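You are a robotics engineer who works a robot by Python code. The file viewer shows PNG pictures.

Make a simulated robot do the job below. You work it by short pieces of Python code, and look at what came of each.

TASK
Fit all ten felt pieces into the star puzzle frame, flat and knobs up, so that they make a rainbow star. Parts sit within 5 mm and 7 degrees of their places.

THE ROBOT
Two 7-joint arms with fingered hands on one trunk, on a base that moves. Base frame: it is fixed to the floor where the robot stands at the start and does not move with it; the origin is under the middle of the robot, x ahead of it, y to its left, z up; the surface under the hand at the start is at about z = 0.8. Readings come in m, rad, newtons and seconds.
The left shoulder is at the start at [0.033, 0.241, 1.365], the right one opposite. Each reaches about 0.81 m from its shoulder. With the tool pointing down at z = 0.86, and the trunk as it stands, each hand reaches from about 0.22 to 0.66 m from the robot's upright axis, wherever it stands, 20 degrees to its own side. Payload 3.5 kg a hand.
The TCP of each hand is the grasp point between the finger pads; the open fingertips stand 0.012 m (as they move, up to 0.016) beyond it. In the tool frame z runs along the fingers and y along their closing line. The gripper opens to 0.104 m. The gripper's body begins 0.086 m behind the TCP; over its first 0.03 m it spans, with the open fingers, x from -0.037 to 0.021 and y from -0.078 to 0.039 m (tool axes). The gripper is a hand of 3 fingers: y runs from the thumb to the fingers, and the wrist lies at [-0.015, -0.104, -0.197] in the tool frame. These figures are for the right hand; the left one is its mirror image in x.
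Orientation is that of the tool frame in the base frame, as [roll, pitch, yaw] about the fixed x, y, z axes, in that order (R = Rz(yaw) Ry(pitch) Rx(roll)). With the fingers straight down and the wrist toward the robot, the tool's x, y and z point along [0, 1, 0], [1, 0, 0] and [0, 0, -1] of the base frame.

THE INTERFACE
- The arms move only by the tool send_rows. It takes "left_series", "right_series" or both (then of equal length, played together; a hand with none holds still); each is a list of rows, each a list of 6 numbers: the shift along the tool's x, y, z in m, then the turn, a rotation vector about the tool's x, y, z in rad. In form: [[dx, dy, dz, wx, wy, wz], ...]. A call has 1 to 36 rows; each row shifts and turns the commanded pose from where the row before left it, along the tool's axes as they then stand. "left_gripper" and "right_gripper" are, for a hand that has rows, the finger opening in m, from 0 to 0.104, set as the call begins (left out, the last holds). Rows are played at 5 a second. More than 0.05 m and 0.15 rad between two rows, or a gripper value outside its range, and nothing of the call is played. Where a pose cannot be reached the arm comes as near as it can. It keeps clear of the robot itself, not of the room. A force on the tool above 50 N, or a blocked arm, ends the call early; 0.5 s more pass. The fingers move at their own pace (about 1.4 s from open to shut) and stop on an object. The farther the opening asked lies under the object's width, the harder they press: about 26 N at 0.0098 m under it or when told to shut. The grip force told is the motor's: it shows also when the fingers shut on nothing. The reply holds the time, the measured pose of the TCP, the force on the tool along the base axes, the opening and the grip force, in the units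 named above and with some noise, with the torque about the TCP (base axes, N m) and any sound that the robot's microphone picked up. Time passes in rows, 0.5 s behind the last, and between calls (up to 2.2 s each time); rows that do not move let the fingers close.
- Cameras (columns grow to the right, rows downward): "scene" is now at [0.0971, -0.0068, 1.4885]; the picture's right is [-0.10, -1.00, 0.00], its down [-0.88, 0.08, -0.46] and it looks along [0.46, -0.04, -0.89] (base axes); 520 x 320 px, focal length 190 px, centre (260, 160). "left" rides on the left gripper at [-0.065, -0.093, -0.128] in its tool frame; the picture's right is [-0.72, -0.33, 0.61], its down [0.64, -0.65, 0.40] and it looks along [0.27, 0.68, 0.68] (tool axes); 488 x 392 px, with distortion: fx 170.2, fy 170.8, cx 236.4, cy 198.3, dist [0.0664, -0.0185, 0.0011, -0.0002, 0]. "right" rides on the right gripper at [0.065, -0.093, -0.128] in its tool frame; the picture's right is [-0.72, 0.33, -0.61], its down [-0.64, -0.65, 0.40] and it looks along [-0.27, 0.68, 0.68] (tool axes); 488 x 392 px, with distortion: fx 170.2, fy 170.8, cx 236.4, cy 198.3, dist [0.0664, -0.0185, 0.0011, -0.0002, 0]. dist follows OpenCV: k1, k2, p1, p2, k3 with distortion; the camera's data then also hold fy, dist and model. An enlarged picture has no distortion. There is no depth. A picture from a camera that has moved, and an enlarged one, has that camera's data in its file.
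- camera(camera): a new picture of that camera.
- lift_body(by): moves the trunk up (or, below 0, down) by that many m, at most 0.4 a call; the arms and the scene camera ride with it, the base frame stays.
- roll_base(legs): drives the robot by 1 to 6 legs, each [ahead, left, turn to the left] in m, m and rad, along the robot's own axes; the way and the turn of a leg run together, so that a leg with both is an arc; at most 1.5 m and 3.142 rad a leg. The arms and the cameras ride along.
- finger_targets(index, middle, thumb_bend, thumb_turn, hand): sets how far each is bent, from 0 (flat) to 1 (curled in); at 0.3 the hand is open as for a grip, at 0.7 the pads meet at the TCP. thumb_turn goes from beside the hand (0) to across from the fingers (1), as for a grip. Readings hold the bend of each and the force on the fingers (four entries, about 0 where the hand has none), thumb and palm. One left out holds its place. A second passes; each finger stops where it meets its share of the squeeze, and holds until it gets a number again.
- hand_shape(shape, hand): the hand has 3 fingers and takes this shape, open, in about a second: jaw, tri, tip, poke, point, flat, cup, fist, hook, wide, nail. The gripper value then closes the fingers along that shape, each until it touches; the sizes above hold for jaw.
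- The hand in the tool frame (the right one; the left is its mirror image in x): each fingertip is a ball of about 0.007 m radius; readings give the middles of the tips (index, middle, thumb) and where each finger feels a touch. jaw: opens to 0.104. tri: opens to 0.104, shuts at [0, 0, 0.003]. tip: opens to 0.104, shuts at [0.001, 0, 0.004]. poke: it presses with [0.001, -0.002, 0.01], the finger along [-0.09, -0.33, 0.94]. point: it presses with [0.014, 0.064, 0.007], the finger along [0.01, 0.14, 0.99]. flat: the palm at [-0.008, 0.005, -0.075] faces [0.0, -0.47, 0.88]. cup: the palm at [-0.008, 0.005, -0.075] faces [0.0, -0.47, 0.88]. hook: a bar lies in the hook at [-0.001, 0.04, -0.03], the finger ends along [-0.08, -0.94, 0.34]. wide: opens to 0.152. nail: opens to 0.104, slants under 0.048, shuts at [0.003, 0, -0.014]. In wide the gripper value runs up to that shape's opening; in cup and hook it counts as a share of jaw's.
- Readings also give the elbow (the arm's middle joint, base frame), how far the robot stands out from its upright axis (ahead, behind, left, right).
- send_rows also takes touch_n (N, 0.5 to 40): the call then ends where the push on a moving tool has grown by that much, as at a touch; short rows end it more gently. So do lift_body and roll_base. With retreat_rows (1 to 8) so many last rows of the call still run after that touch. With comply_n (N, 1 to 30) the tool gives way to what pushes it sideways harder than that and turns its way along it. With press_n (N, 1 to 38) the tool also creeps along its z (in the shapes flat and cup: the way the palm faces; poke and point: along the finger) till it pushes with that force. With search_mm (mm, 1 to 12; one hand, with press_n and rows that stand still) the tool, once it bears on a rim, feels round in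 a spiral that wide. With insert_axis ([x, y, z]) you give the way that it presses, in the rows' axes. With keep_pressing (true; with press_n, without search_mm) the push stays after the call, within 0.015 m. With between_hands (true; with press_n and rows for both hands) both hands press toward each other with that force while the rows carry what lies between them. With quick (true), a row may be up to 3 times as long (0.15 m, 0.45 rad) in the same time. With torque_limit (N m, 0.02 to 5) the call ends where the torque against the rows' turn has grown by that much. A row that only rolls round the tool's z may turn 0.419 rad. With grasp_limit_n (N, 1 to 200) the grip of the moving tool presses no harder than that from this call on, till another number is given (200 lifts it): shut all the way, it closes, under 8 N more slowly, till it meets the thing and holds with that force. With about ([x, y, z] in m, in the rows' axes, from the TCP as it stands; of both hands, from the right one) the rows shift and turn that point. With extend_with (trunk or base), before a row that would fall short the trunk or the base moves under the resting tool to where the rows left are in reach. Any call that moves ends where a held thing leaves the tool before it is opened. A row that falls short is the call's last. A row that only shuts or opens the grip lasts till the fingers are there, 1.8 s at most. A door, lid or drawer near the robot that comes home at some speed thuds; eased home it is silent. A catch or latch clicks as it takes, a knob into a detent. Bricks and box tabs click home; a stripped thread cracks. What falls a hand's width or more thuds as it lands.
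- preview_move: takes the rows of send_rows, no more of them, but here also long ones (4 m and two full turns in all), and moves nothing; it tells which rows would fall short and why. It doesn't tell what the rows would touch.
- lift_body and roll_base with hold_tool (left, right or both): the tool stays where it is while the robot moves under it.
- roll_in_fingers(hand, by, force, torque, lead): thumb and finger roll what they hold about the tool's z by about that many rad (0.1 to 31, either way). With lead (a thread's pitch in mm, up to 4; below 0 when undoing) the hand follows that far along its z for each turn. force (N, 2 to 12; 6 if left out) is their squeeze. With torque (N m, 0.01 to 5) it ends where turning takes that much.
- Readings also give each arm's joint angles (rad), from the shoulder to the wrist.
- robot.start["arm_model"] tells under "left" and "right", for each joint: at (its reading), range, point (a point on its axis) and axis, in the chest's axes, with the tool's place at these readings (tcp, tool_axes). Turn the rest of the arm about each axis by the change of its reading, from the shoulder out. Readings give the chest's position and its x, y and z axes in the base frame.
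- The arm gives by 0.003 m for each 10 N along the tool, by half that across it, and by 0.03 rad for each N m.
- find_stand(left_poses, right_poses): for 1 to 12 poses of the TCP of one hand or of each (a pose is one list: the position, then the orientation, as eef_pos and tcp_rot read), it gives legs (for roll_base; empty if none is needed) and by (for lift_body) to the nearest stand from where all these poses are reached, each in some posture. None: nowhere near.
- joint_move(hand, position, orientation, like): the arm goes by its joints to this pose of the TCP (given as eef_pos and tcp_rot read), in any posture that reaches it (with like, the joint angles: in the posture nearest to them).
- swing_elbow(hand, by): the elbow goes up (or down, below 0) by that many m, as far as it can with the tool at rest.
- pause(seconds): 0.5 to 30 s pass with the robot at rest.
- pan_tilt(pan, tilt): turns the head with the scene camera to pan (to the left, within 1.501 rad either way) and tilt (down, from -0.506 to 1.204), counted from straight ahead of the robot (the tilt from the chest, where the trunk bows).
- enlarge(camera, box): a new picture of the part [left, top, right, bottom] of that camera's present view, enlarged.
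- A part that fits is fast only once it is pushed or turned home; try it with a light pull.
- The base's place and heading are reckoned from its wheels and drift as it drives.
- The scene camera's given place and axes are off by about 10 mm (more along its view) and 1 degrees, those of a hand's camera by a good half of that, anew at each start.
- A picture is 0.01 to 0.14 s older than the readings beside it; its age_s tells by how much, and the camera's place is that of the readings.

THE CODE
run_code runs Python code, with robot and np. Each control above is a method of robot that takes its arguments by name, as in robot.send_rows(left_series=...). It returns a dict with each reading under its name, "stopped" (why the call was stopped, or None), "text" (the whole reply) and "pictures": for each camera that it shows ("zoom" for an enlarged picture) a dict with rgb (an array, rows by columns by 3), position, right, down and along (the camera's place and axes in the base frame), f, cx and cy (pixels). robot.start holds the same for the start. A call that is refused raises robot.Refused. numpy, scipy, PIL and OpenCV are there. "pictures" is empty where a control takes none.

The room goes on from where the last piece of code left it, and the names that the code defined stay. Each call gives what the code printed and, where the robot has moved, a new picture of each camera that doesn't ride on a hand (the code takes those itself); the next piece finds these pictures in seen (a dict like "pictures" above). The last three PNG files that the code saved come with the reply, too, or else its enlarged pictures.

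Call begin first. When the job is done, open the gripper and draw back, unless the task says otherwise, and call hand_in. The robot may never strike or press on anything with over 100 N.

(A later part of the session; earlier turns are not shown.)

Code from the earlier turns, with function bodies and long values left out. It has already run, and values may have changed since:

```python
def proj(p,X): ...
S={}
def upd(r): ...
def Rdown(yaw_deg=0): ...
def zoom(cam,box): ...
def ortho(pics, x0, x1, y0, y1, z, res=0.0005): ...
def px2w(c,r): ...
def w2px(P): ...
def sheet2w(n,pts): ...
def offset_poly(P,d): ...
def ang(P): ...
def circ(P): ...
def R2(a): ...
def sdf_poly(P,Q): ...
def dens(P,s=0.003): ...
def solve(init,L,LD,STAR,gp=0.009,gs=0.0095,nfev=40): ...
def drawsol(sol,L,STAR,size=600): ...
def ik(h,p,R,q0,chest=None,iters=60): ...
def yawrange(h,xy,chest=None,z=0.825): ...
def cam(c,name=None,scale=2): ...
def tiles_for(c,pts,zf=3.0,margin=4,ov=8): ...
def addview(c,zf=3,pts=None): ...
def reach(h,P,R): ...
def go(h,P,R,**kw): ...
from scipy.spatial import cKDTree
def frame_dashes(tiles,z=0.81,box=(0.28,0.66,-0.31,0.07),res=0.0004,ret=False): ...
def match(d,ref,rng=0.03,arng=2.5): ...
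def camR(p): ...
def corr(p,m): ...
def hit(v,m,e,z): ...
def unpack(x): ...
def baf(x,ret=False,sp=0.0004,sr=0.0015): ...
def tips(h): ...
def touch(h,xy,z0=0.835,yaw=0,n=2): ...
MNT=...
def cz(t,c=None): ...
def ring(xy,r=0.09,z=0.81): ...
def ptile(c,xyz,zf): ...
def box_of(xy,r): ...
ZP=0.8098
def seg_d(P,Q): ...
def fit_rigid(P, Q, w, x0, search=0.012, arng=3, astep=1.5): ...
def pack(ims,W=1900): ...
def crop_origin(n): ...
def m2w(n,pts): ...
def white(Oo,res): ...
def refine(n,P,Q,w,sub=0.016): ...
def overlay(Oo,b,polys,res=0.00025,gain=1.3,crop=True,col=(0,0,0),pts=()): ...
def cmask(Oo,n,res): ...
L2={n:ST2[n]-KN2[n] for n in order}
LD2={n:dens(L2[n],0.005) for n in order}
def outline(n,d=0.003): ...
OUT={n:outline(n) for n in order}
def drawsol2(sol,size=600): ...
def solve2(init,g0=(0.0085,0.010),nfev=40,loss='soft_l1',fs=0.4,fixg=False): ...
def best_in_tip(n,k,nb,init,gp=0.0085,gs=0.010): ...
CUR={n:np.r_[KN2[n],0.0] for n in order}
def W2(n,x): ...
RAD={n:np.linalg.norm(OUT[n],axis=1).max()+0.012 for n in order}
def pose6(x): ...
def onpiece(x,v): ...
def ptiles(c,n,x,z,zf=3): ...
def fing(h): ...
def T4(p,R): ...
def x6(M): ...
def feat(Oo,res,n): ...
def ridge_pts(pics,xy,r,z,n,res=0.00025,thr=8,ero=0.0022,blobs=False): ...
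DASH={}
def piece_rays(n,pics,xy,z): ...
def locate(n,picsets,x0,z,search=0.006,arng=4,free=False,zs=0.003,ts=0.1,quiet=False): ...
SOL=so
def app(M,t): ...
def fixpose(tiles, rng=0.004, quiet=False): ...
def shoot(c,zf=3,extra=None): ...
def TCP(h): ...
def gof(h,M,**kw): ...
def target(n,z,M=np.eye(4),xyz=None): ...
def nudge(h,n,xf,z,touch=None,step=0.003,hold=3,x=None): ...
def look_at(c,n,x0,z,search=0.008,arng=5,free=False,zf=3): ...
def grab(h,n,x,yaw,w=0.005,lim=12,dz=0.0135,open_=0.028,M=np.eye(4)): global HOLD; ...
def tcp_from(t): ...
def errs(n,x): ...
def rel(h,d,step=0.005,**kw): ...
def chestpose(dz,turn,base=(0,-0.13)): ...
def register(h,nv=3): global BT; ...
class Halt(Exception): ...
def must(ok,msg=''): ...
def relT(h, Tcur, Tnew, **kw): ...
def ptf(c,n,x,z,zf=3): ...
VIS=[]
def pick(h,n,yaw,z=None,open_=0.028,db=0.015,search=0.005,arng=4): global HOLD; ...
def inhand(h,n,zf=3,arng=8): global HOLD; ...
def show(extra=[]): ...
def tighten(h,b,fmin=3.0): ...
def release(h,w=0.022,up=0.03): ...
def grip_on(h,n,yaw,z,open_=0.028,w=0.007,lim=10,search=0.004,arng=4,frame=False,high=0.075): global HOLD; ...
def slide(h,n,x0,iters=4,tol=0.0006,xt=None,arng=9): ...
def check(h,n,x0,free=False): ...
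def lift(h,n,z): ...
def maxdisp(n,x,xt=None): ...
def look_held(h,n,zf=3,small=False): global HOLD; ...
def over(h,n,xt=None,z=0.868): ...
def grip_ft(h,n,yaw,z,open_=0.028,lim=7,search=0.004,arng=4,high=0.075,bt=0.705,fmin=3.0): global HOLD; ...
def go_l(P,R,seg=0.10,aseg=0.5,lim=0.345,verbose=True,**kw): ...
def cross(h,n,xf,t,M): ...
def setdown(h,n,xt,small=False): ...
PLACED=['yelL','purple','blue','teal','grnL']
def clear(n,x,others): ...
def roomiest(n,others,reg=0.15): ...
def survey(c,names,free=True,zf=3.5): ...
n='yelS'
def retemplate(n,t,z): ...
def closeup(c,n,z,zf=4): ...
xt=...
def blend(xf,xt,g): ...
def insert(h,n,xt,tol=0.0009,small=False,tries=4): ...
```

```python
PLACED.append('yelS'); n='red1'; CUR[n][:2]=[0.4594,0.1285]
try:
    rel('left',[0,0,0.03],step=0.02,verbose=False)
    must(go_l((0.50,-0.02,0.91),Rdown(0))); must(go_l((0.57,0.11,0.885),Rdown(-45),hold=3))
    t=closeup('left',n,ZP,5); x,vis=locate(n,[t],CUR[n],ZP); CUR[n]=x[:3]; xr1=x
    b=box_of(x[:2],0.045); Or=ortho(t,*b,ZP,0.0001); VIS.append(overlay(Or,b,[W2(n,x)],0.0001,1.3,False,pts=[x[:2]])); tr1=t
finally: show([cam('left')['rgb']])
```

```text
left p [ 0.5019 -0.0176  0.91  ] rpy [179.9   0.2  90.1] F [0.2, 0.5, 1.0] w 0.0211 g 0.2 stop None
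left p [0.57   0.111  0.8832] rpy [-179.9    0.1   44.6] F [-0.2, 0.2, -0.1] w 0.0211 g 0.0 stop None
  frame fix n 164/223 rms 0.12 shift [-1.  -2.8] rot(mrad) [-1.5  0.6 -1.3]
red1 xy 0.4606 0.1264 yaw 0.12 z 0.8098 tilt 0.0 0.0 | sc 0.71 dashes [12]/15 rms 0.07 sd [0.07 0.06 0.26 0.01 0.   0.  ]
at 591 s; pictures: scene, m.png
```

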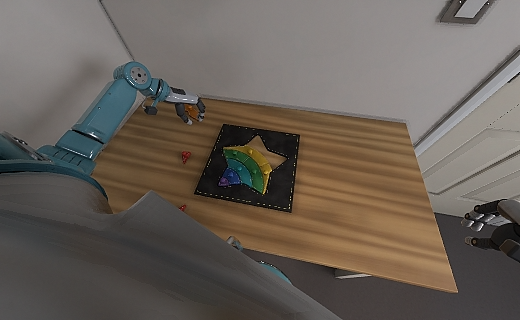

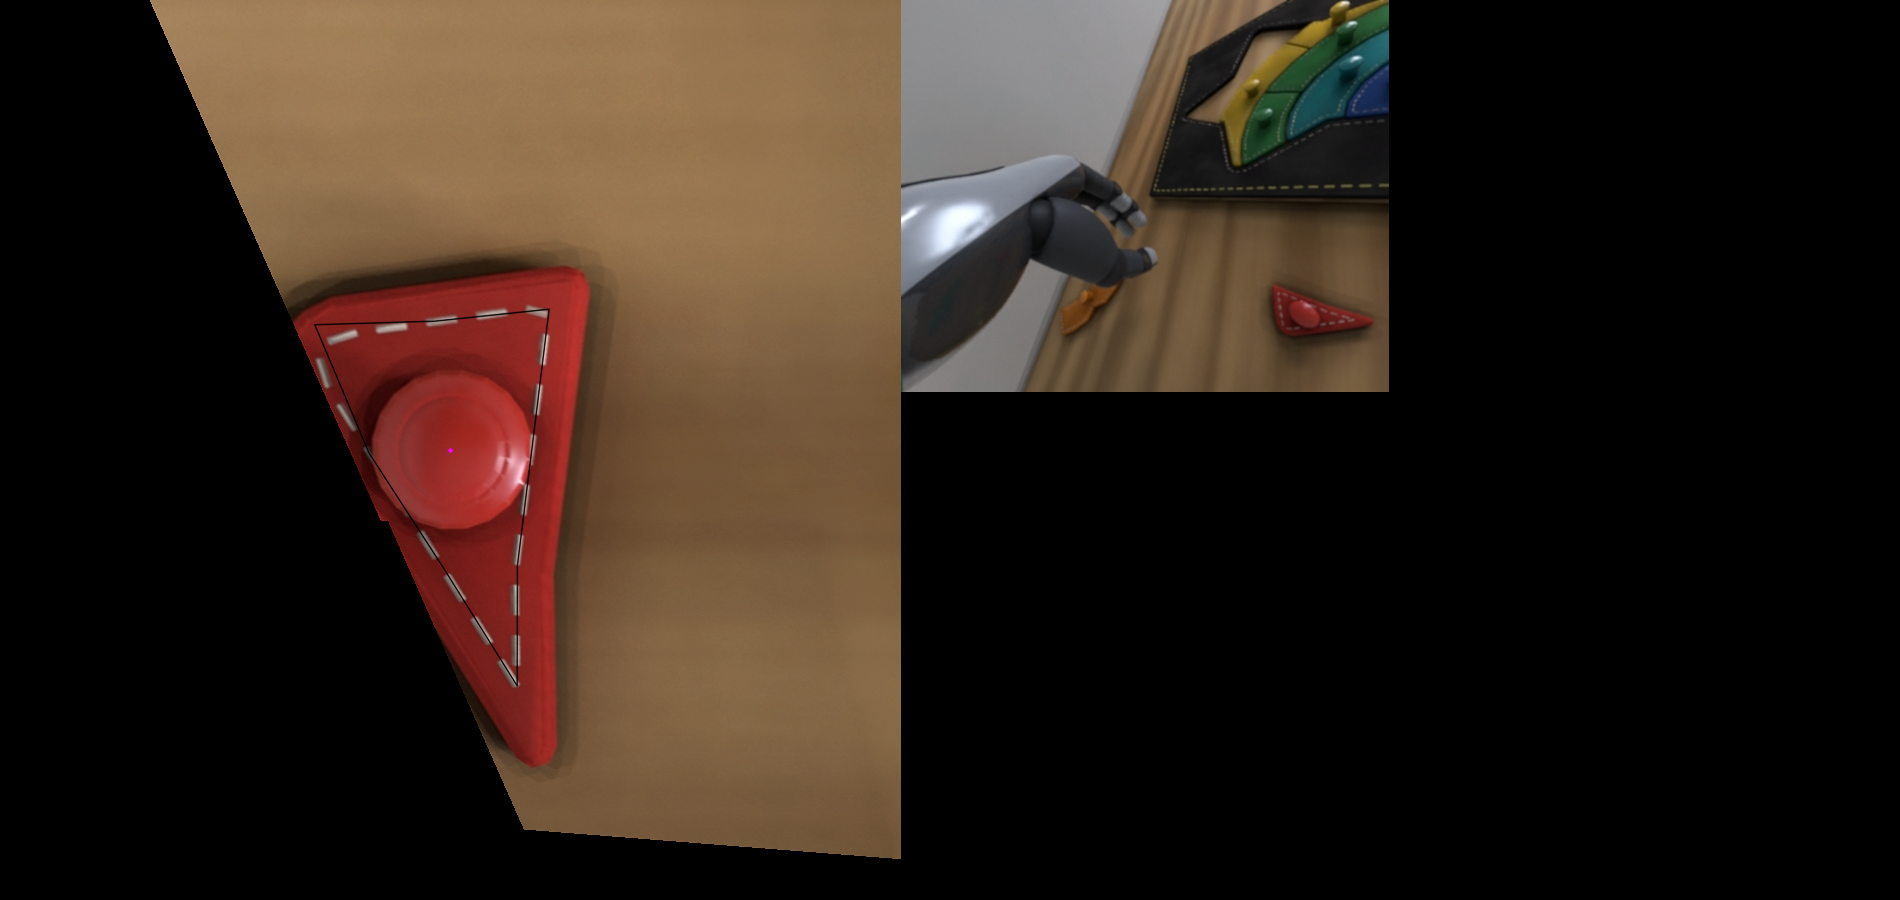

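```python
import inspect
def tiles_for(c,pts,zf=3.0,margin=4,ov=10):
    p=cam(c); h,w=p['rgb'].shape[:2]; pc=corr(p,MNT[c])
    pts=np.atleast_2d(pts); d=pts-pc['position']; ok=(d@pc['along'])/np.linalg.norm(d,axis=1)>0.45
    uv=proj(pc,pts[ok]); ok=(uv[:,0]>-5)&(uv[:,0]<w+5)&(uv[:,1]>-5)&(uv[:,1]<h+5); uv=uv[ok]
    if len(uv)==0: return p,[]
    margin=margin+6; lo=np.maximum(uv.min(0)-margin,0); hi=np.minimum(uv.max(0)+margin,[w,h])
    tw,th=w/zf,h/zf; out=[]
    nx=int(max(1,np.ceil((hi[0]-lo[0]-ov)/(tw-ov)))); ny=int(max(1,np.ceil((hi[1]-lo[1]-ov)/(th-ov))))
    xs=np.linspace(lo[0],hi[0]-tw,nx) if nx>1 else [(lo[0]+hi[0]-tw)/2]
    ys=np.linspace(lo[1],hi[1]-th,ny) if ny>1 else [(lo[1]+hi[1]-th)/2]
    for x in xs:
        for y in ys:
            x=np.clip(x,0,w-tw); y=np.clip(y,0,h-th)
            if ((uv[:,0]>x-margin)&(uv[:,0]<x+tw+margin)&(uv[:,1]>y-margin)&(uv[:,1]<y+th+margin)).any():
                t=zoom(c,[x,y,x+tw,y+th]); t['cam']=c; out.append(t)
    return p,out
P=np.array([b[1],b[3]])-np.array([(319,366),(326,341),(352,332),(548,309),(517,565),(517,687)],float)[:,::-1]*0.0001
L2[n]=(P-xr1[:2])@R2(xr1[2]); LD2[n]=dens(L2[n],0.005); OUT[n]=outline(n)
t=ptf('left',n,CUR[n],ZP,4); retemplate(n,t,ZP); CUR[n]=xr1[:3]
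for m,k in [('red1',0),('red1',1),('red2',0),('red2',1)]:
    c=best_in_tip(m,k,'orange',SOL,0.0087,0.0106)[0]; print(m,k,round(c.cost,2),c.x,np.degrees(c.x[2]),np.abs(c.fun).max())
so,g,fun,rs=solve2(SOL,g0=(0.0087,0.0106),nfev=15,fs=0.2); print(g,np.median(np.abs(fun)),{m:((so[m]-SOL[m])*[1000,1000,57.3]).round(2).tolist() for m in so})
print({m:(float(r.min().round(1)),float(r.max().round(1))) for m,r in rs.items()})
show([drawsol2(so,700)])
```

```text
red1 xy 0.4616 0.1281 yaw 0.09 z 0.8098 tilt 0.0 -0.0 | sc 0.77 dashes [12]/15 rms 0.06 sd [0.06 0.06 0.25 0.01 0.   0.  ]
  affine [[0.9966, -0.0039, -0.0], [-0.0018, 0.9909, -0.0001]] 12 18
red1 xy 0.4616 0.1281 yaw 0.11 z 0.8098 tilt -0.0 0.0 | sc 0.81 dashes [17]/20 rms 0.03 sd [0.05 0.05 0.19 0.01 0.   0.  ]
red1 0 17.17 [ 0.5813 -0.1197  0.6727] 38.542332422301584 2.6402584498371637
red1 1 0.27 [ 0.5104 -0.2184  3.9049] 223.7319392171581 0.5902825020425908
red2 0 0.08 [ 0.5842 -0.1183  4.4141] 252.91211984499577 0.21852960054534293
red2 1 12.23 [ 0.5079 -0.2197  1.3652] 78.21934393307856 2.532790554256077
[0.0087 0.0106] 0.05075679807391327 {'blue': [-0.01, 0.01, -0.01], 'teal': [-0.0, 0.01, -0.0], 'orange': [0.02, -0.02, -0.01], 'yelL': [0.0, -0.04, -0.01], 'yelS': [0.17, 0.01, 0.04], 'grnL': [-0.0, -0.0, -0.01], 'grnS': [0.01, 0.0, 0.0], 'purple': [-0.02, 0.02, 0.01], 'red1': [-0.32, -0.2, -0.58], 'red2': [0.04, 0.0, 0.01]}
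{'blue': (-1.5, 0.4), 'teal': (-1.4, 0.7), 'orange': (-0.4, 2.9), 'yelL': (-0.5, 0.6), 'yelS': (-0.2, 0.5), 'grnL': (-0.2, 0.8), 'grnS': (-0.7, 0.4), 'purple': (-1.3, 0.2), 'red1': (-0.2, 0.8), 'red2': (-0.1, 0.3)}
at 591 s; pictures: m.png
```

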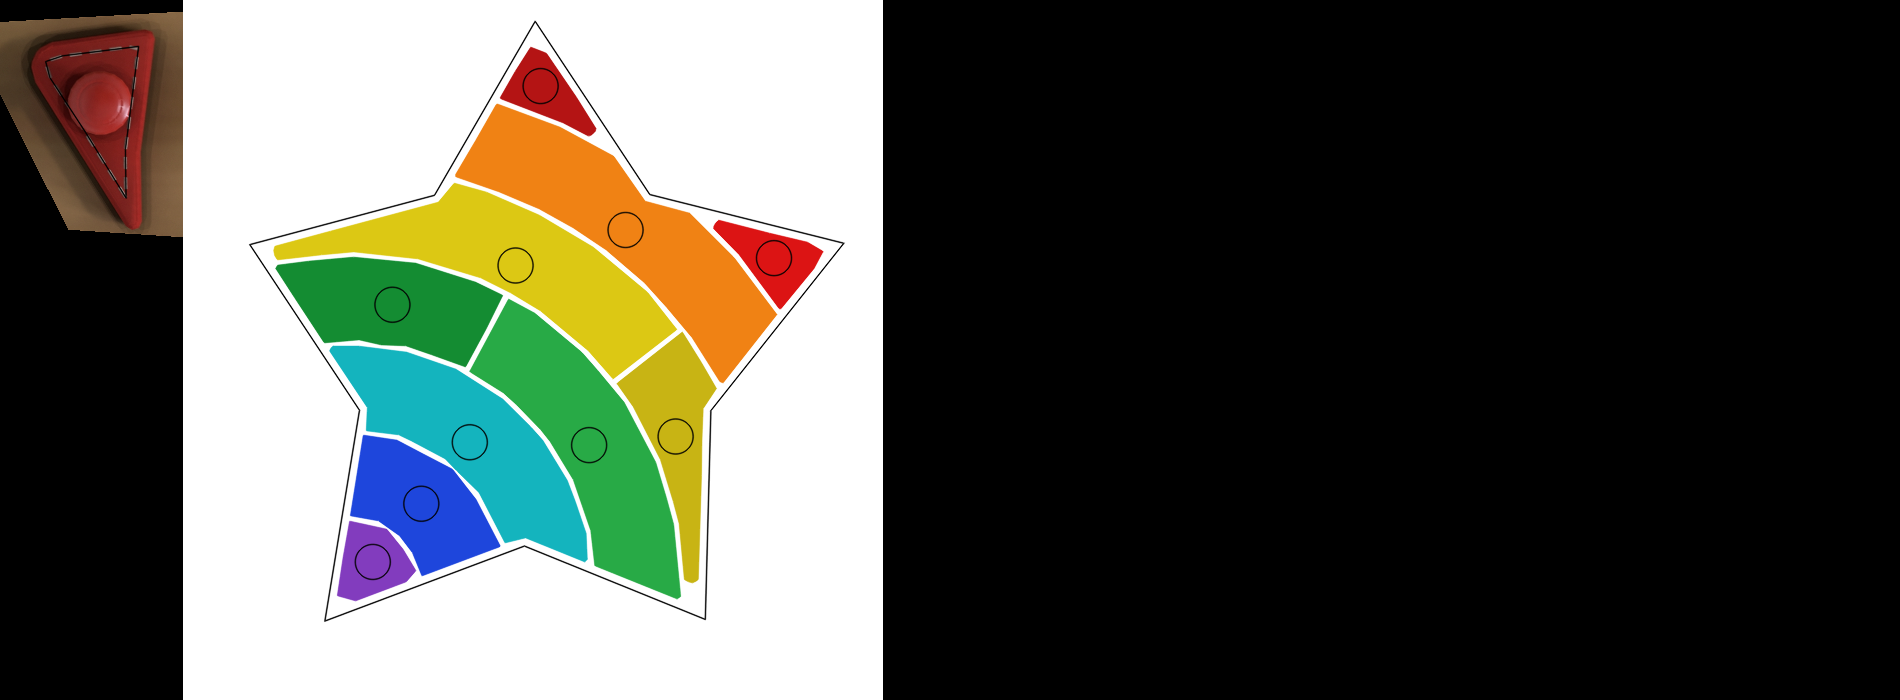

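```python
SOL=so
try:
    must(go_l((0.50,0.13,0.885),Rdown(10)))
    grip_ft('left',n,48,ZP,high=0.06); print(S['left_elbow']); lift('left',n,ZP)
    rel('left',[0.0,0,0.025],step=0.01,verbose=False)
    xs_=SOL[n]+[-0.0035,0.0105,0]
    must(gof('left',target(n,0.875,xyz=np.r_[0.51,-0.05,np.radians(-65)]),step=0.025,astep=0.1))
    over('left',n,xt=xs_,z=0.872); xf,M,vis,t=look_held('left',n,small=True); VIS.extend(vis)
finally: show([cam('left')['rgb']])
```

```text
left p [0.5003 0.1294 0.8849] rpy [-179.7    0.3   99.9] F [-0.1, -1.4, 0.0] w 0.0211 g 0.0 stop None
red1 xy 0.4594 0.1271 yaw 0.16 z 0.8098 tilt -0.0 0.0 | sc 0.43 dashes [10]/20 rms 0.04 sd [0.07 0.08 0.35 0.01 0.   0.  ]
left p [0.4614 0.1255 0.8235] rpy [-179.7    0.2  137.9] F [-0.1, 0.0, -0.5] w 0.0266 g 0.1 stop None
red1 xy 0.4602 0.1265 yaw 0.35 z 0.8098 tilt -0.0 0.0 | sc 0.41 dashes [9]/20 rms 0.10 sd [0.08 0.09 0.42 0.01 0.   0.  ]
  knob in tool [ 2.2  1.9 15. ]
  tips [[-0.006, 0.0121, 0.0031], [0.0117, 0.0121, 0.0041], [-0.0006, -0.011, 0.0033]] ff [0.2, 0.8, 0.0, 0.1, 0.9, 0.1] w 0.0098 g 1.3 F [0.0, -0.2, -0.3]
  targets [0.693 0.705 0.705] [0.67, 0.67, 0.69, 1.0]
  tips [[-0.0058, 0.0112, 0.0041], [0.0116, 0.0087, 0.0049], [-0.0003, -0.0123, 0.0038]] ff [0.8, 2.3, 0.2, 0.1, 2.2, 0.1] w 0.0085 g 2.3 F [0.2, 0.2, 1.4]
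  targets [0.703 0.711 0.715] [0.66, 0.67, 0.7, 1.0]
  tips [[-0.0078, 0.0114, 0.0051], [0.0109, 0.01, 0.0054], [0.0003, -0.0106, 0.0038]] ff [2.0, 4.4, 0.0, 0.1, 6.5, 0.0] w 0.0068 g 6.1 F [-0.4, 0.0, 2.0]
[0.1109, 0.0901, 0.9543]
left p [0.4621 0.1261 0.8584] rpy [-179.7    0.2  137.9] F [1.0, -0.6, -0.5] w 0.0067 g 6.5 stop None
  tips [[-0.0078, 0.0114, 0.0051], [0.0109, 0.01, 0.0054], [0.0, -0.0085, 0.0043]] ff [2.0, 4.4, 0.1, 0.0, 5.9, 0.1] w 0.0067 g 6.5 F [1.0, -0.6, -0.5]
red1 xy 0.4609 0.1266 yaw 0.28 z 0.8441 tilt -0.4 0.8 | sc 0.29 dashes [6]/20 rms 0.04 sd [0.16 0.52 1.57 0.7  2.25 2.09]
  hold [ 1.7  1.9 15.2] yaw -47.77 tilt 0.5 0.6 [2.0, 4.4, 0.1, 0.0, 5.9, 0.1]
left p [ 0.509  -0.0494  0.8901] rpy [179.7   0.5  73.1] F [-0.4, -0.4, 0.1] w 0.0067 g 6.3 stop None
left p [ 0.5065 -0.2058  0.8847] rpy [179.2   0.5   1.5] F [-0.2, -0.1, -0.3] w 0.0066 g 6.4 stop None
red1 xy 0.5071 -0.2082 yaw -136.70 z 0.8722 tilt 0.9 2.3 | sc 0.31 dashes [7]/20 rms 0.16 sd [0.44 0.45 1.81 0.77 2.02 2.56]
  hold [ 1.3  1.7 14.9] yaw -48.34 tilt -1.9 1.8 [2.3, 4.6, 0.1, 0.1, 5.8, 0.1]
red1 xy 0.5053 -0.2069 yaw -135.96 z 0.8380 tilt -0.3 0.1 | sc 0.29 dashes [6]/20 rms 0.11 sd [0.33 0.34 1.24 0.52 1.47 1.56]
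  red1 dx -4.7 dy 11.2 dyaw -0.06 maxdisp 12.1 | z 0.8401 tilt -0.3 0.1 | hold [ 1.3  1.6 14.6] [2.4, 4.7, 0.1, 0.1, 5.9, 0.0]
at 619 s; pictures: scene, m.png
```

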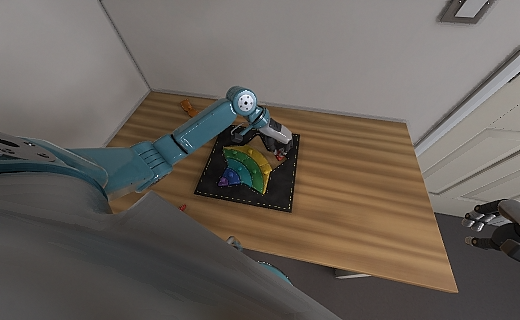

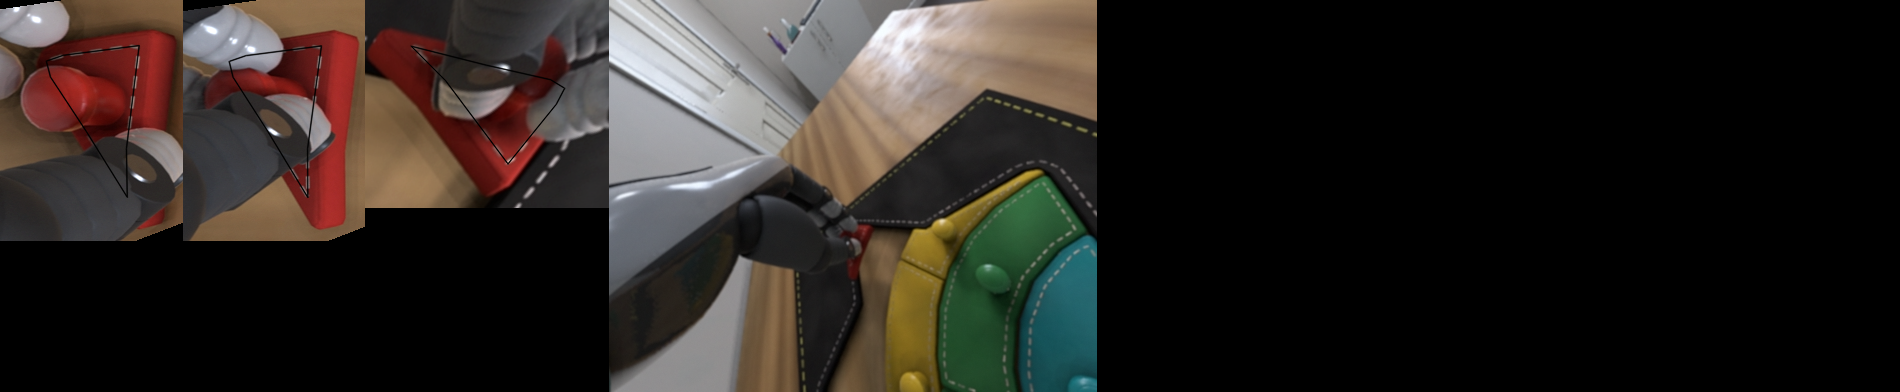

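```python
def small_home(h,n,xf,xs_,xt):
    flat=lambda x:np.r_[x[:4],0.5*x[4:]]
    r=nudge(h,n,flat(xf),0.8195,touch=2.5,step=0.002,x=xs_); must(not r['stopped'],'touched'); xf,M,vis,t=look_held(h,n,small=True)
    r=nudge(h,n,flat(xf),0.8190,touch=2.5,step=0.002,x=xt); xf,M,vis,t=look_held(h,n,small=True)
    r=nudge(h,n,flat(xf),0.8172,touch=2.5,step=0.002,x=blend(xf,xt,0.7)); xf,M,vis,t=look_held(h,n,small=True); VIS.extend(vis)
    return xf
try:
    xt=SOL[n]+[0.0003,-0.0009,0]
    xf=small_home('left',n,xf,xs_,xt)
    release('left',w=0.022,up=0.05); check('left',n,xf,free=True)
finally: show([cam('left')['rgb']])
```

```text
left p [ 0.5074 -0.204   0.8328] rpy [178.4  -1.7   2.4] F [0.7, 0.0, 0.3] w 0.0066 g 6.8 stop None
red1 xy 0.5068 -0.2065 yaw -140.82 z 0.8190 tilt 6.6 10.4 | sc 0.30 dashes [4]/20 rms 0.40 sd [0.28 0.36 0.65 0.5  0.76 0.71]
  red1 dx -3.4 dy 12.2 dyaw -4.88 maxdisp 14.4 | z 0.8191 tilt 6.5 10.4 | hold [-0.1  1.  14.6] [2.2, 4.8, 0.0, 0.1, 5.7, 0.0]
left p [ 0.5083 -0.2155  0.8328] rpy [175.4  -6.8   7.3] F [-1.6, 0.8, 0.5] w 0.0066 g 6.7 stop stopped in row 9 (left hand): the force on the tool changed by as much as was asked; the commanded pose now lies on the row's line, as far along as the tool got
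red1 xy 0.5085 -0.2187 yaw -137.37 z 0.8185 tilt 0.7 1.3 | sc 0.35 dashes [6]/20 rms 0.19 sd [0.5  0.52 0.76 0.68 0.72 0.77]
  red1 dx -0.6 dy -0.4 dyaw -1.42 maxdisp 1.2 | z 0.8190 tilt 0.7 1.3 | hold [ 0.4  1.3 15.1] [2.7, 4.3, 0.0, 0.1, 6.4, 0.0]
left p [ 0.5079 -0.2155  0.8322] rpy [174.9  -7.    8. ] F [-1.6, 1.8, 1.3] w 0.0065 g 7.2 stop stopped in row 2 (left hand): the force on the tool changed by as much as was asked; the commanded pose now lies on the row's line, as far along as the tool got
red1 xy 0.5107 -0.2191 yaw -135.56 z 0.8184 tilt 0.2 0.2 | sc 0.32 dashes [6]/20 rms 0.19 sd [0.44 0.45 0.84 0.58 0.76 0.79]
  red1 dx -0.1 dy -0.5 dyaw 0.38 maxdisp 0.7 | z 0.8180 tilt 0.2 0.3 | hold [ 0.7  1.7 15.4] [2.7, 4.4, 0.0, 0.0, 6.6, 0.1]
  tips [[-0.0062, 0.0181, 0.0046], [0.0111, 0.0175, 0.0039], [-0.0001, -0.0183, 0.003]] ff [0.1, 0.0, 0.1, 0.0, 0.1, 0.1] w 0.0235 g 0.0 F [0.2, 0.2, -0.3]
left p [ 0.5082 -0.2161  0.8822] rpy [174.9  -7.    8. ] F [-0.1, 0.7, -0.2] w 0.0235 g 0.0 stop None
  frame fix n 100/128 rms 0.07 shift [-0.3  0.7] rot(mrad) [ 1.3  0.4 -0.6]
red1 xy 0.5100 -0.2180 yaw -136.88 z 0.8195 tilt 0.0 1.8 | sc 0.66 dashes [14]/20 rms 0.08 sd [0.44 0.39 0.52 0.78 0.74 0.82]
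RESULT red1 dx -0.5 dy 0.3 dyaw -0.89 maxdisp 0.9
at 631 s; pictures: scene, m.png
```

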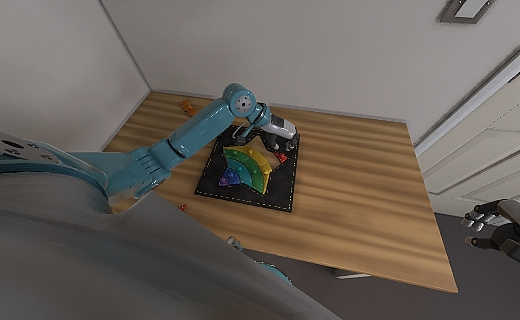

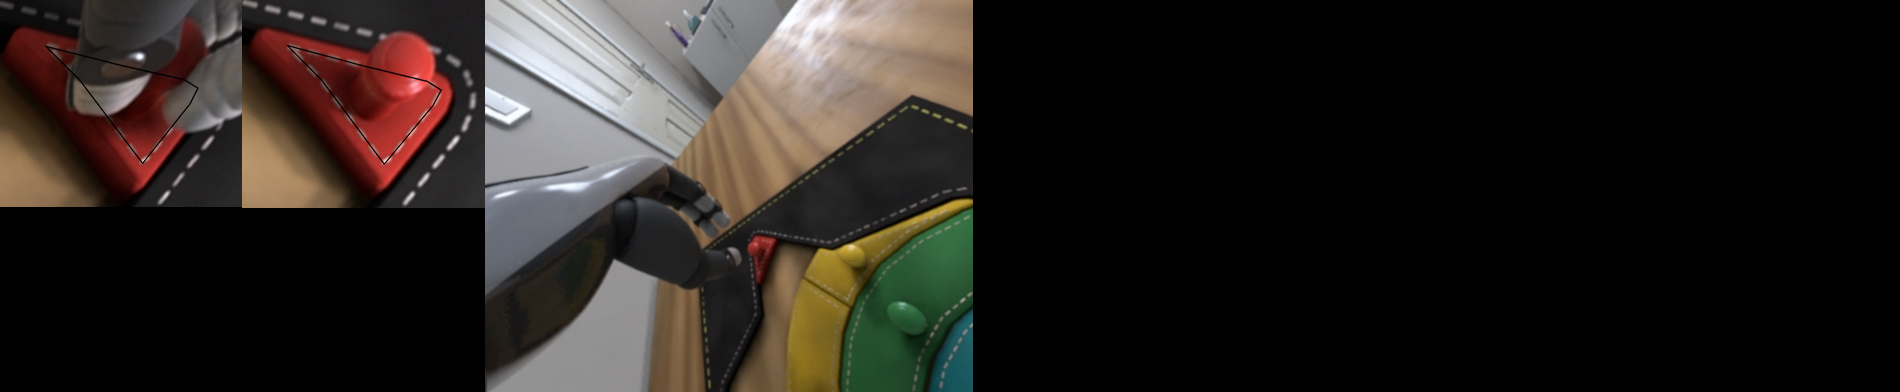

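```python
PLACED.append('red1'); n='orange'
try:
    rel('left',[0,0,0.02],step=0.02,verbose=False)
    must(go_l((0.55,-0.03,0.92),Rdown(-25))); must(go_l((0.62,0.15,0.90),Rdown(25))); print(S['left_elbow'])
    grip_ft('left',n,35,ZP,high=0.06); print(S['left_elbow']); lift('left',n,ZP)
    rel('left',[-0.03,-0.005,0.025],step=0.01,verbose=False)
    setdown('left',n,np.r_[0.50,0.15,np.radians(-90)]); print(S['left_elbow'])
finally: show([cam('left')['rgb']])
```

```text
left p [ 0.5499 -0.0303  0.9207] rpy [-179.8    0.    64.9] F [-0.3, -0.8, 0.2] w 0.0235 g 0.0 stop None
left p [0.6219 0.1484 0.899 ] rpy [179.9   0.2 114.9] F [0.1, 0.8, 0.2] w 0.0235 g 0.1 stop None
[0.2557, 0.1431, 1.0057]
orange xy 0.6943 0.2029 yaw -0.05 z 0.8098 tilt -0.0 0.0 | sc 0.53 dashes [39]/65 rms 0.14 sd [0.05 0.04 0.05 0.01 0.   0.  ]
left p [0.6935 0.1995 0.8216] rpy [179.9  -0.1 125.1] F [-0.2, 0.0, 1.1] w 0.0287 g 0.0 stop None
orange xy 0.6936 0.2011 yaw -0.06 z 0.8098 tilt -0.0 -0.0 | sc 0.46 dashes [33]/65 rms 0.26 sd [0.07 0.06 0.08 0.01 0.   0.  ]
  knob in tool [ 1.3  0.9 11.9]
  tips [[-0.0061, 0.0095, 0.0038], [0.0101, 0.0109, 0.0043], [-0.0003, -0.0116, 0.0023]] ff [0.9, 1.1, 0.1, 0.0, 1.6, 0.0] w 0.0106 g 3.0 F [0.1, -0.3, 0.0]
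  targets [0.693 0.705 0.705] [0.68, 0.67, 0.69, 1.0]
  tips [[-0.0076, 0.0072, 0.0047], [0.0103, 0.0088, 0.004], [-0.0006, -0.0121, 0.0036]] ff [1.3, 2.7, 0.0, 0.0, 2.2, 0.1] w 0.0066 g 2.4 F [0.8, 0.6, 2.8]
  targets [0.703 0.711 0.715] [0.65, 0.67, 0.7, 1.0]
  tips [[-0.0056, 0.0106, 0.0052], [0.0103, 0.0088, 0.004], [0.0012, -0.0111, 0.0039]] ff [0.5, 4.8, 0.0, 0.0, 5.3, 0.1] w 0.0075 g 5.0 F [0.2, 0.1, 2.9]
  targets [0.713 0.717 0.725] [0.65, 0.64, 0.7, 1.0]
  tips [[-0.0056, 0.0106, 0.0052], [0.0123, 0.0131, 0.0061], [-0.0001, -0.0081, 0.0028]] ff [2.6, 5.4, 0.0, 0.0, 7.1, 0.1] w 0.0053 g 7.6 F [-0.7, -0.1, 0.8]
[0.3231, 0.1122, 1.036]
left p [0.6947 0.2003 0.8563] rpy [179.9   0.1 125.1] F [-0.6, -0.4, -0.7] w 0.0049 g 6.5 stop None
  tips [[-0.0056, 0.0106, 0.0052], [0.0123, 0.0139, 0.0062], [0.0008, -0.0069, 0.0026]] ff [2.9, 4.1, 0.0, 0.0, 6.7, 0.1] w 0.0049 g 6.5 F [-0.6, -0.4, -0.7]
orange xy 0.6958 0.2052 yaw -4.55 z 0.8435 tilt -5.8 4.7 | sc 0.31 dashes [34]/65 rms 0.17 sd [0.06 0.19 0.08 0.25 0.27 0.16]
  hold [ 3.2  4.  14.3] yaw -39.71 tilt -2.0 7.4 [2.9, 4.1, 0.0, 0.0, 6.7, 0.1]
left p [0.4935 0.1531 0.873 ] rpy [172.7  -2.   39.5] F [0.5, -0.3, -0.4] w 0.0046 g 6.8 stop None
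orange xy 0.5011 0.1495 yaw -90.69 z 0.8256 tilt 0.8 0.6 | sc 0.41 dashes [34]/65 rms 0.16 sd [0.22 0.07 0.08 0.23 0.16 0.25]
  hold [ 3.4  4.2 14.5] yaw -40.09 tilt -2.0 8.3 [2.9, 4.5, 0.1, 0.0, 6.6, 0.1]
left p [0.4945 0.1546 0.8216] rpy [171.8  -1.5  40.5] F [0.5, 0.4, -0.5] w 0.0046 g 7.1 stop None
  tips [[-0.0062, 0.0196, 0.004], [0.0109, 0.0206, 0.0044], [-0.0012, -0.022, 0.0028]] ff [0.0, 0.0, 0.1, 0.0, 4.6, 0.1] w 0.0262 g 0.1 F [0.1, 0.1, 4.6]
left p [0.4933 0.1543 0.8635] rpy [171.8  -1.6  40.3] F [0.4, 0.6, -0.1] w 0.0255 g 0.1 stop None
orange xy 0.5004 0.1529 yaw -90.40 z 0.8098 tilt 0.0 0.0 | sc 0.66 dashes [53]/65 rms 0.17 sd [0.04 0.03 0.04 0.01 0.   0.  ]
[0.1383, 0.219, 1.0414]
at 667 s; pictures: scene, m.png
```

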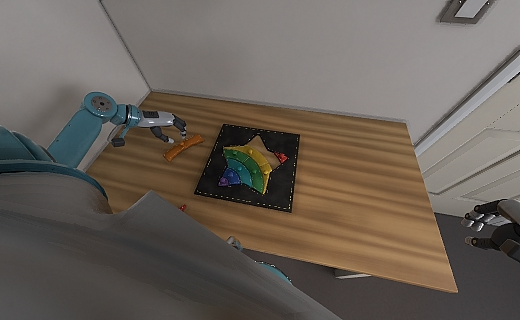

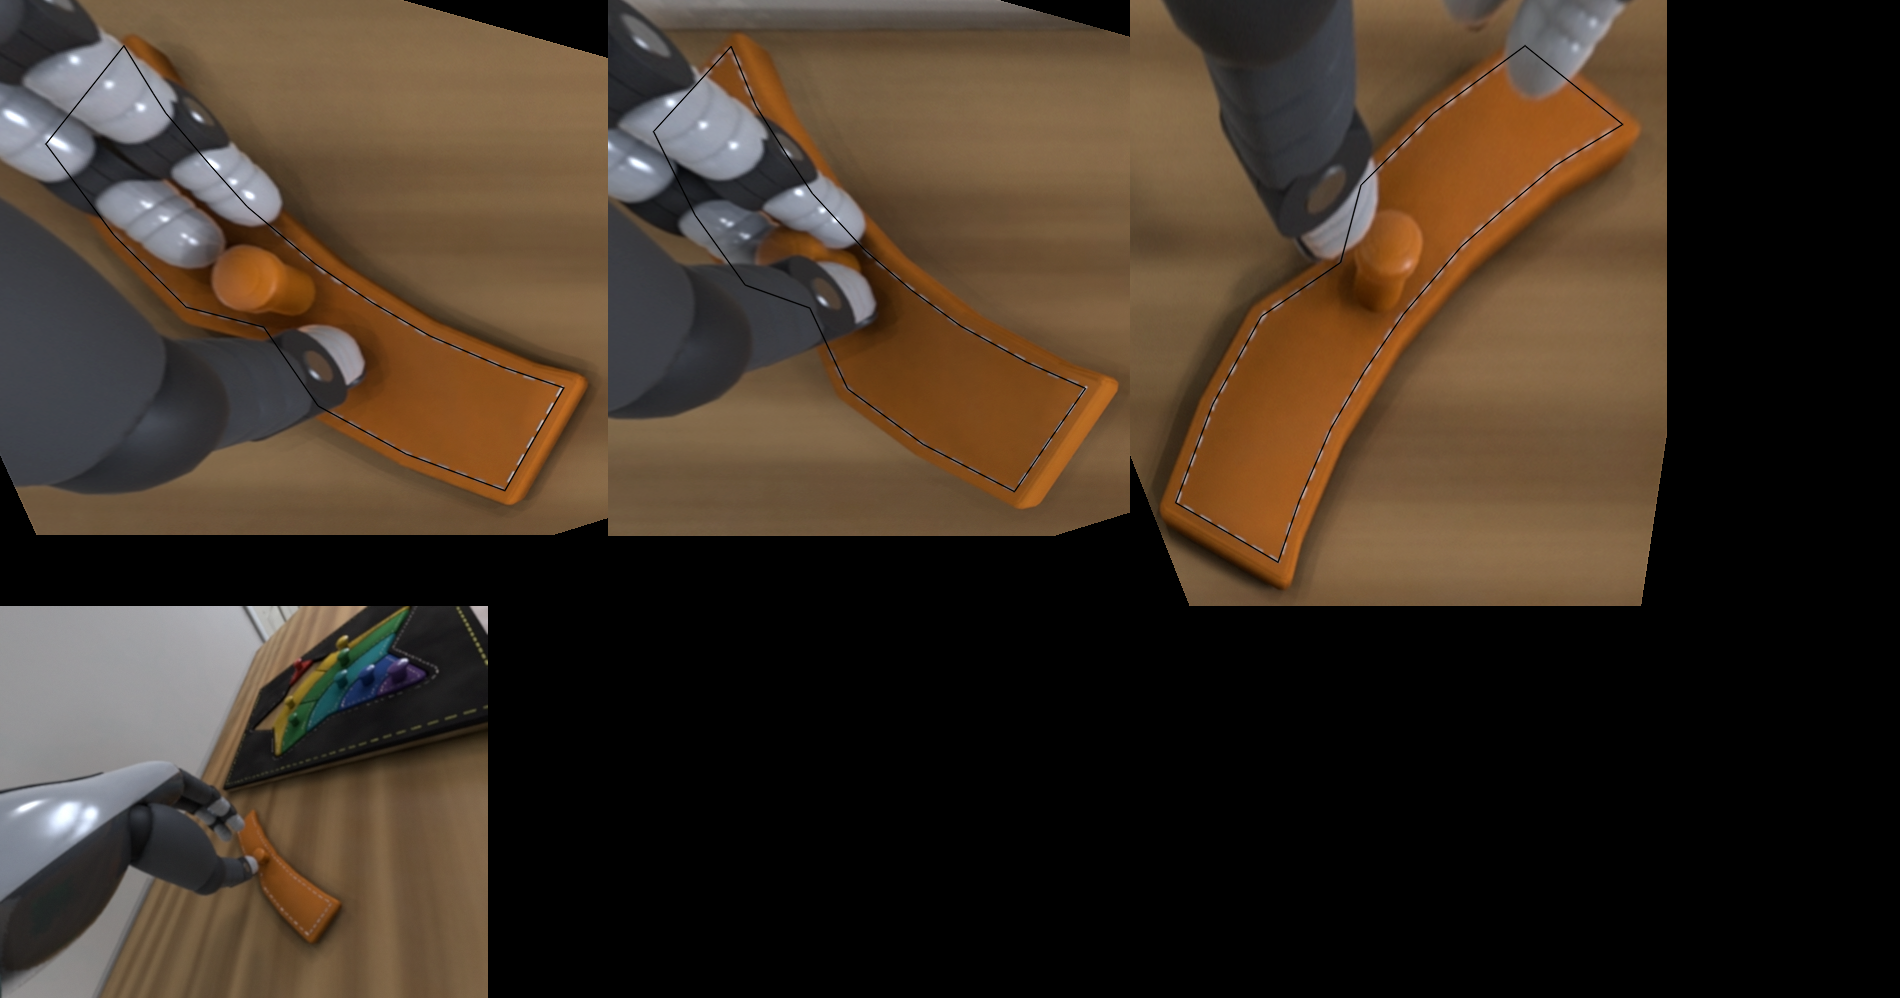

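```python
try:
    must(go_l((0.585,0.11,0.90),Rdown(-45),hold=3))
    t=closeup('left',n,ZP,3.5); retemplate(n,t,ZP)
    must(go_l((0.55,-0.03,0.95),Rdown(-25)))
    r=upd(robot.roll_base(legs=[[0,0,0.355],[-0.04,0,0]],touch_n=10)); print(r['stopped'],S['robot x, y, heading'],S['left_elbow'],S['left_eef_pos'],S['right_eef_pos'])
    upd(robot.pan_tilt(pan=0.2,tilt=1.0))
    must(go_l((0.43,0.0,0.95),Rdown(-10))); register('left')
    for m in ['red2','orange']:
        print(m,'pick',yawrange('left',CUR[m][:2],z=0.823),yawrange('left',CUR[m][:2],z=0.875),'place',yawrange('left',SOL[m][:2],z=0.832),yawrange('left',SOL[m][:2],z=0.885))
finally: show([cam('left')['rgb']])
```

```text
left p [0.5859 0.11   0.8989] rpy [-179.7    0.1   45.6] F [0.4, -0.7, 0.7] w 0.0259 g 0.1 stop None
  frame fix n 154/213 rms 0.13 shift [1. 0.] rot(mrad) [ 0.4  0.2 -1.3]
orange xy 0.4998 0.1506 yaw -90.45 z 0.8098 tilt 0.0 0.0 | sc 0.58 dashes [45]/65 rms 0.17 sd [0.04 0.04 0.06 0.01 0.   0.  ]
  affine [[0.9967, 0.0006, 0.0], [0.0014, 0.9965, 0.0001]] 45 50
orange xy 0.4998 0.1506 yaw -90.45 z 0.8098 tilt -0.0 -0.0 | sc 0.60 dashes [50]/70 rms 0.02 sd [0.03 0.03 0.04 0.01 0.   0.  ]
left p [ 0.5476 -0.0308  0.9509] rpy [180.    0.1  64.9] F [-0.3, -0.2, 0.3] w 0.0259 g 0.2 stop None
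None [-0.0422, -0.2061, -0.004] [0.0655, 0.2505, 1.036] [0.4138, 0.1477, 0.9492] [0.3804, -0.4921, 0.9692]
left p [ 0.4291 -0.0008  0.9491] rpy [180.   -0.3  79.8] F [-0.1, 0.5, -0.1] w 0.0259 g 0.0 stop None
  n 238 313 [0.0003 0.001 ]
  n 238 322 [0.0009 0.0017]
  n 238 330 [-0.0005  0.0001]
BT [-0.0007 -0.0015] 0.16036378203811227
red2 pick [-180, 110] [-180, -30] place [-60, 50] [-70, 60]
orange pick [-80, 120] [-90, 130] place [-90, 70] [-100, 80]
at 682 s; pictures: scene, m.png
```

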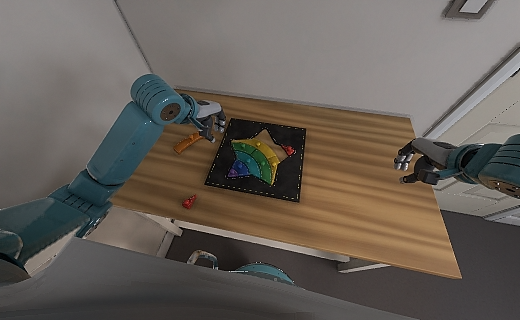

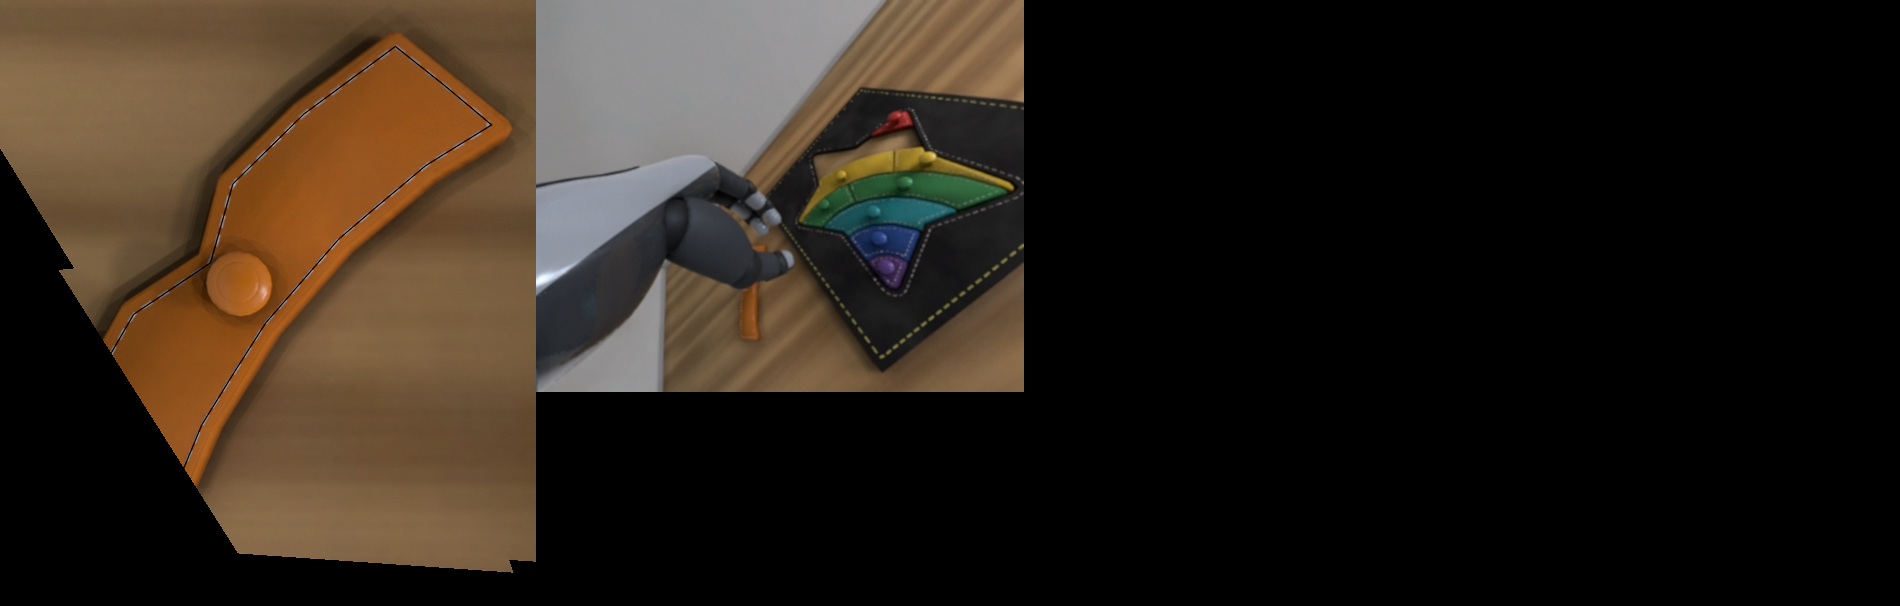

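```python
n='red2'
try:
    must(go_l((0.37,0.05,0.88),Rdown(-40),hold=3)); print(S['left_elbow'])
    t=closeup('left',n,ZP,4); retemplate(n,t,ZP)
    grip_ft('left',n,-40,ZP,high=0.045); print(S['left_elbow']); lift('left',n,ZP)
    setdown('left',n,np.r_[0.37,0.11,np.radians(-25)],small=True); print(S['left_elbow'])
finally: show([cam('left')['rgb']])
```

```text
left p [0.3696 0.0512 0.8809] rpy [-179.8    0.2   50.3] F [-0.4, 1.2, -0.1] w 0.0259 g 0.1 stop None
[0.0528, 0.2556, 1.0403]
  frame fix n 214/302 rms 0.17 shift [ 2.  -1.9] rot(mrad) [-1.8 -1.9 -0.4]
red2 xy 0.2542 0.0642 yaw -0.20 z 0.8098 tilt -0.0 -0.0 | sc 0.73 dashes [15]/15 rms 0.13 sd [0.06 0.06 0.27 0.01 0.   0.  ]
  affine [[1.0058, 0.0015, 0.0], [-0.0042, 0.9918, -0.0]] 14 15
red2 xy 0.2542 0.0642 yaw -0.23 z 0.8098 tilt -0.0 -0.0 | sc 0.77 dashes [16]/16 rms 0.08 sd [0.05 0.05 0.23 0.01 0.   0.  ]
red2 xy 0.2527 0.0649 yaw -0.29 z 0.8098 tilt -0.0 -0.0 | sc 0.54 dashes [11]/16 rms 0.08 sd [0.07 0.06 0.28 0.01 0.   0.  ]
left p [0.2506 0.0633 0.822 ] rpy [-180.     0.2   49.8] F [0.2, -0.5, 0.0] w 0.0261 g 0.1 stop None
red2 xy 0.2527 0.0652 yaw -0.10 z 0.8098 tilt -0.0 -0.0 | sc 0.45 dashes [6]/16 rms 0.07 sd [0.1  0.08 0.48 0.01 0.   0.  ]
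  knob in tool [ 2.8  0.7 13. ]
  tips [[-0.005, 0.011, 0.0027], [0.0108, 0.0118, 0.004], [0.0001, -0.01, 0.0035]] ff [0.5, 1.1, 0.0, 0.0, 1.5, 0.1] w 0.0098 g 1.0 F [0.2, 0.1, 0.2]
  targets [0.693 0.705 0.705] [0.68, 0.66, 0.69, 1.0]
  tips [[-0.0065, 0.0097, 0.0041], [0.0112, 0.0106, 0.0039], [0.0002, -0.0105, 0.0046]] ff [1.0, 1.3, 0.0, 0.0, 1.9, 0.0] w 0.0065 g 2.0 F [-0.1, 0.2, 1.5]
  targets [0.703 0.715 0.715] [0.66, 0.66, 0.7, 1.0]
  tips [[-0.0047, 0.01, 0.0043], [0.0111, 0.0121, 0.0053], [0.0, -0.0093, 0.0031]] ff [3.7, 5.3, 0.0, 0.0, 6.3, 0.0] w 0.0051 g 7.7 F [-0.1, -0.4, 1.2]
[-0.064, 0.2737, 1.0723]
left p [0.2513 0.0628 0.8569] rpy [-180.     0.2   49.8] F [0.3, 0.0, -0.1] w 0.0051 g 7.4 stop None
  tips [[-0.0047, 0.01, 0.0043], [0.0111, 0.0121, 0.0053], [0.0013, -0.0086, 0.0021]] ff [3.6, 5.1, 0.1, 0.0, 5.9, 0.1] w 0.0051 g 7.4 F [0.3, 0.0, -0.1]
red2 xy 0.2535 0.0653 yaw 8.78 z 0.8447 tilt 0.3 -0.6 | sc 0.17 dashes [3]/16 rms 0.11 sd [1.21 0.17 1.   1.47 2.85 1.34]
  hold [ 3.2 -0.2 12.8] yaw 48.70 tilt 0.9 -0.3 [3.6, 5.1, 0.1, 0.0, 5.9, 0.1]
left p [0.3681 0.1085 0.8733] rpy [-179.7    1.1   15.9] F [-0.8, 0.7, 0.5] w 0.0051 g 7.3 stop None
red2 xy 0.3704 0.1089 yaw -33.70 z 0.8257 tilt 2.4 1.6 | sc 0.14 dashes [3]/16 rms 0.09 sd [0.99 0.88 2.06 1.53 3.22 3.14]
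  hold [ 2.8  1.2 13.2] yaw 39.77 tilt -0.3 2.5 [3.4, 5.1, 0.1, 0.1, 5.9, 0.0]
left p [0.3673 0.1121 0.8229] rpy [177.6   0.   24.5] F [0.0, 0.0, 0.9] w 0.0051 g 7.3 stop stopped in row 10 (left hand): the force on the tool changed by as much as was asked; the commanded pose now lies on the row's line, as far along as the tool got
  tips [[-0.0044, 0.0189, 0.004], [0.0115, 0.0219, 0.0044], [-0.0002, -0.0216, 0.0027]] ff [0.0, 0.0, 0.1, 0.0, 0.0, 0.1] w 0.0263 g 0.0 F [-0.9, -0.1, 0.7]
left p [0.3683 0.1111 0.8628] rpy [177.6   0.   24.5] F [-0.7, -0.7, -0.2] w 0.0263 g 0.1 stop None
red2 xy 0.3729 0.1117 yaw -25.63 z 0.8098 tilt -0.0 -0.0 | sc 0.65 dashes [13]/16 rms 0.12 sd [0.06 0.06 0.26 0.01 0.   0.  ]
[0.0632, 0.2815, 1.0746]
at 709 s; pictures: scene, m.png
```

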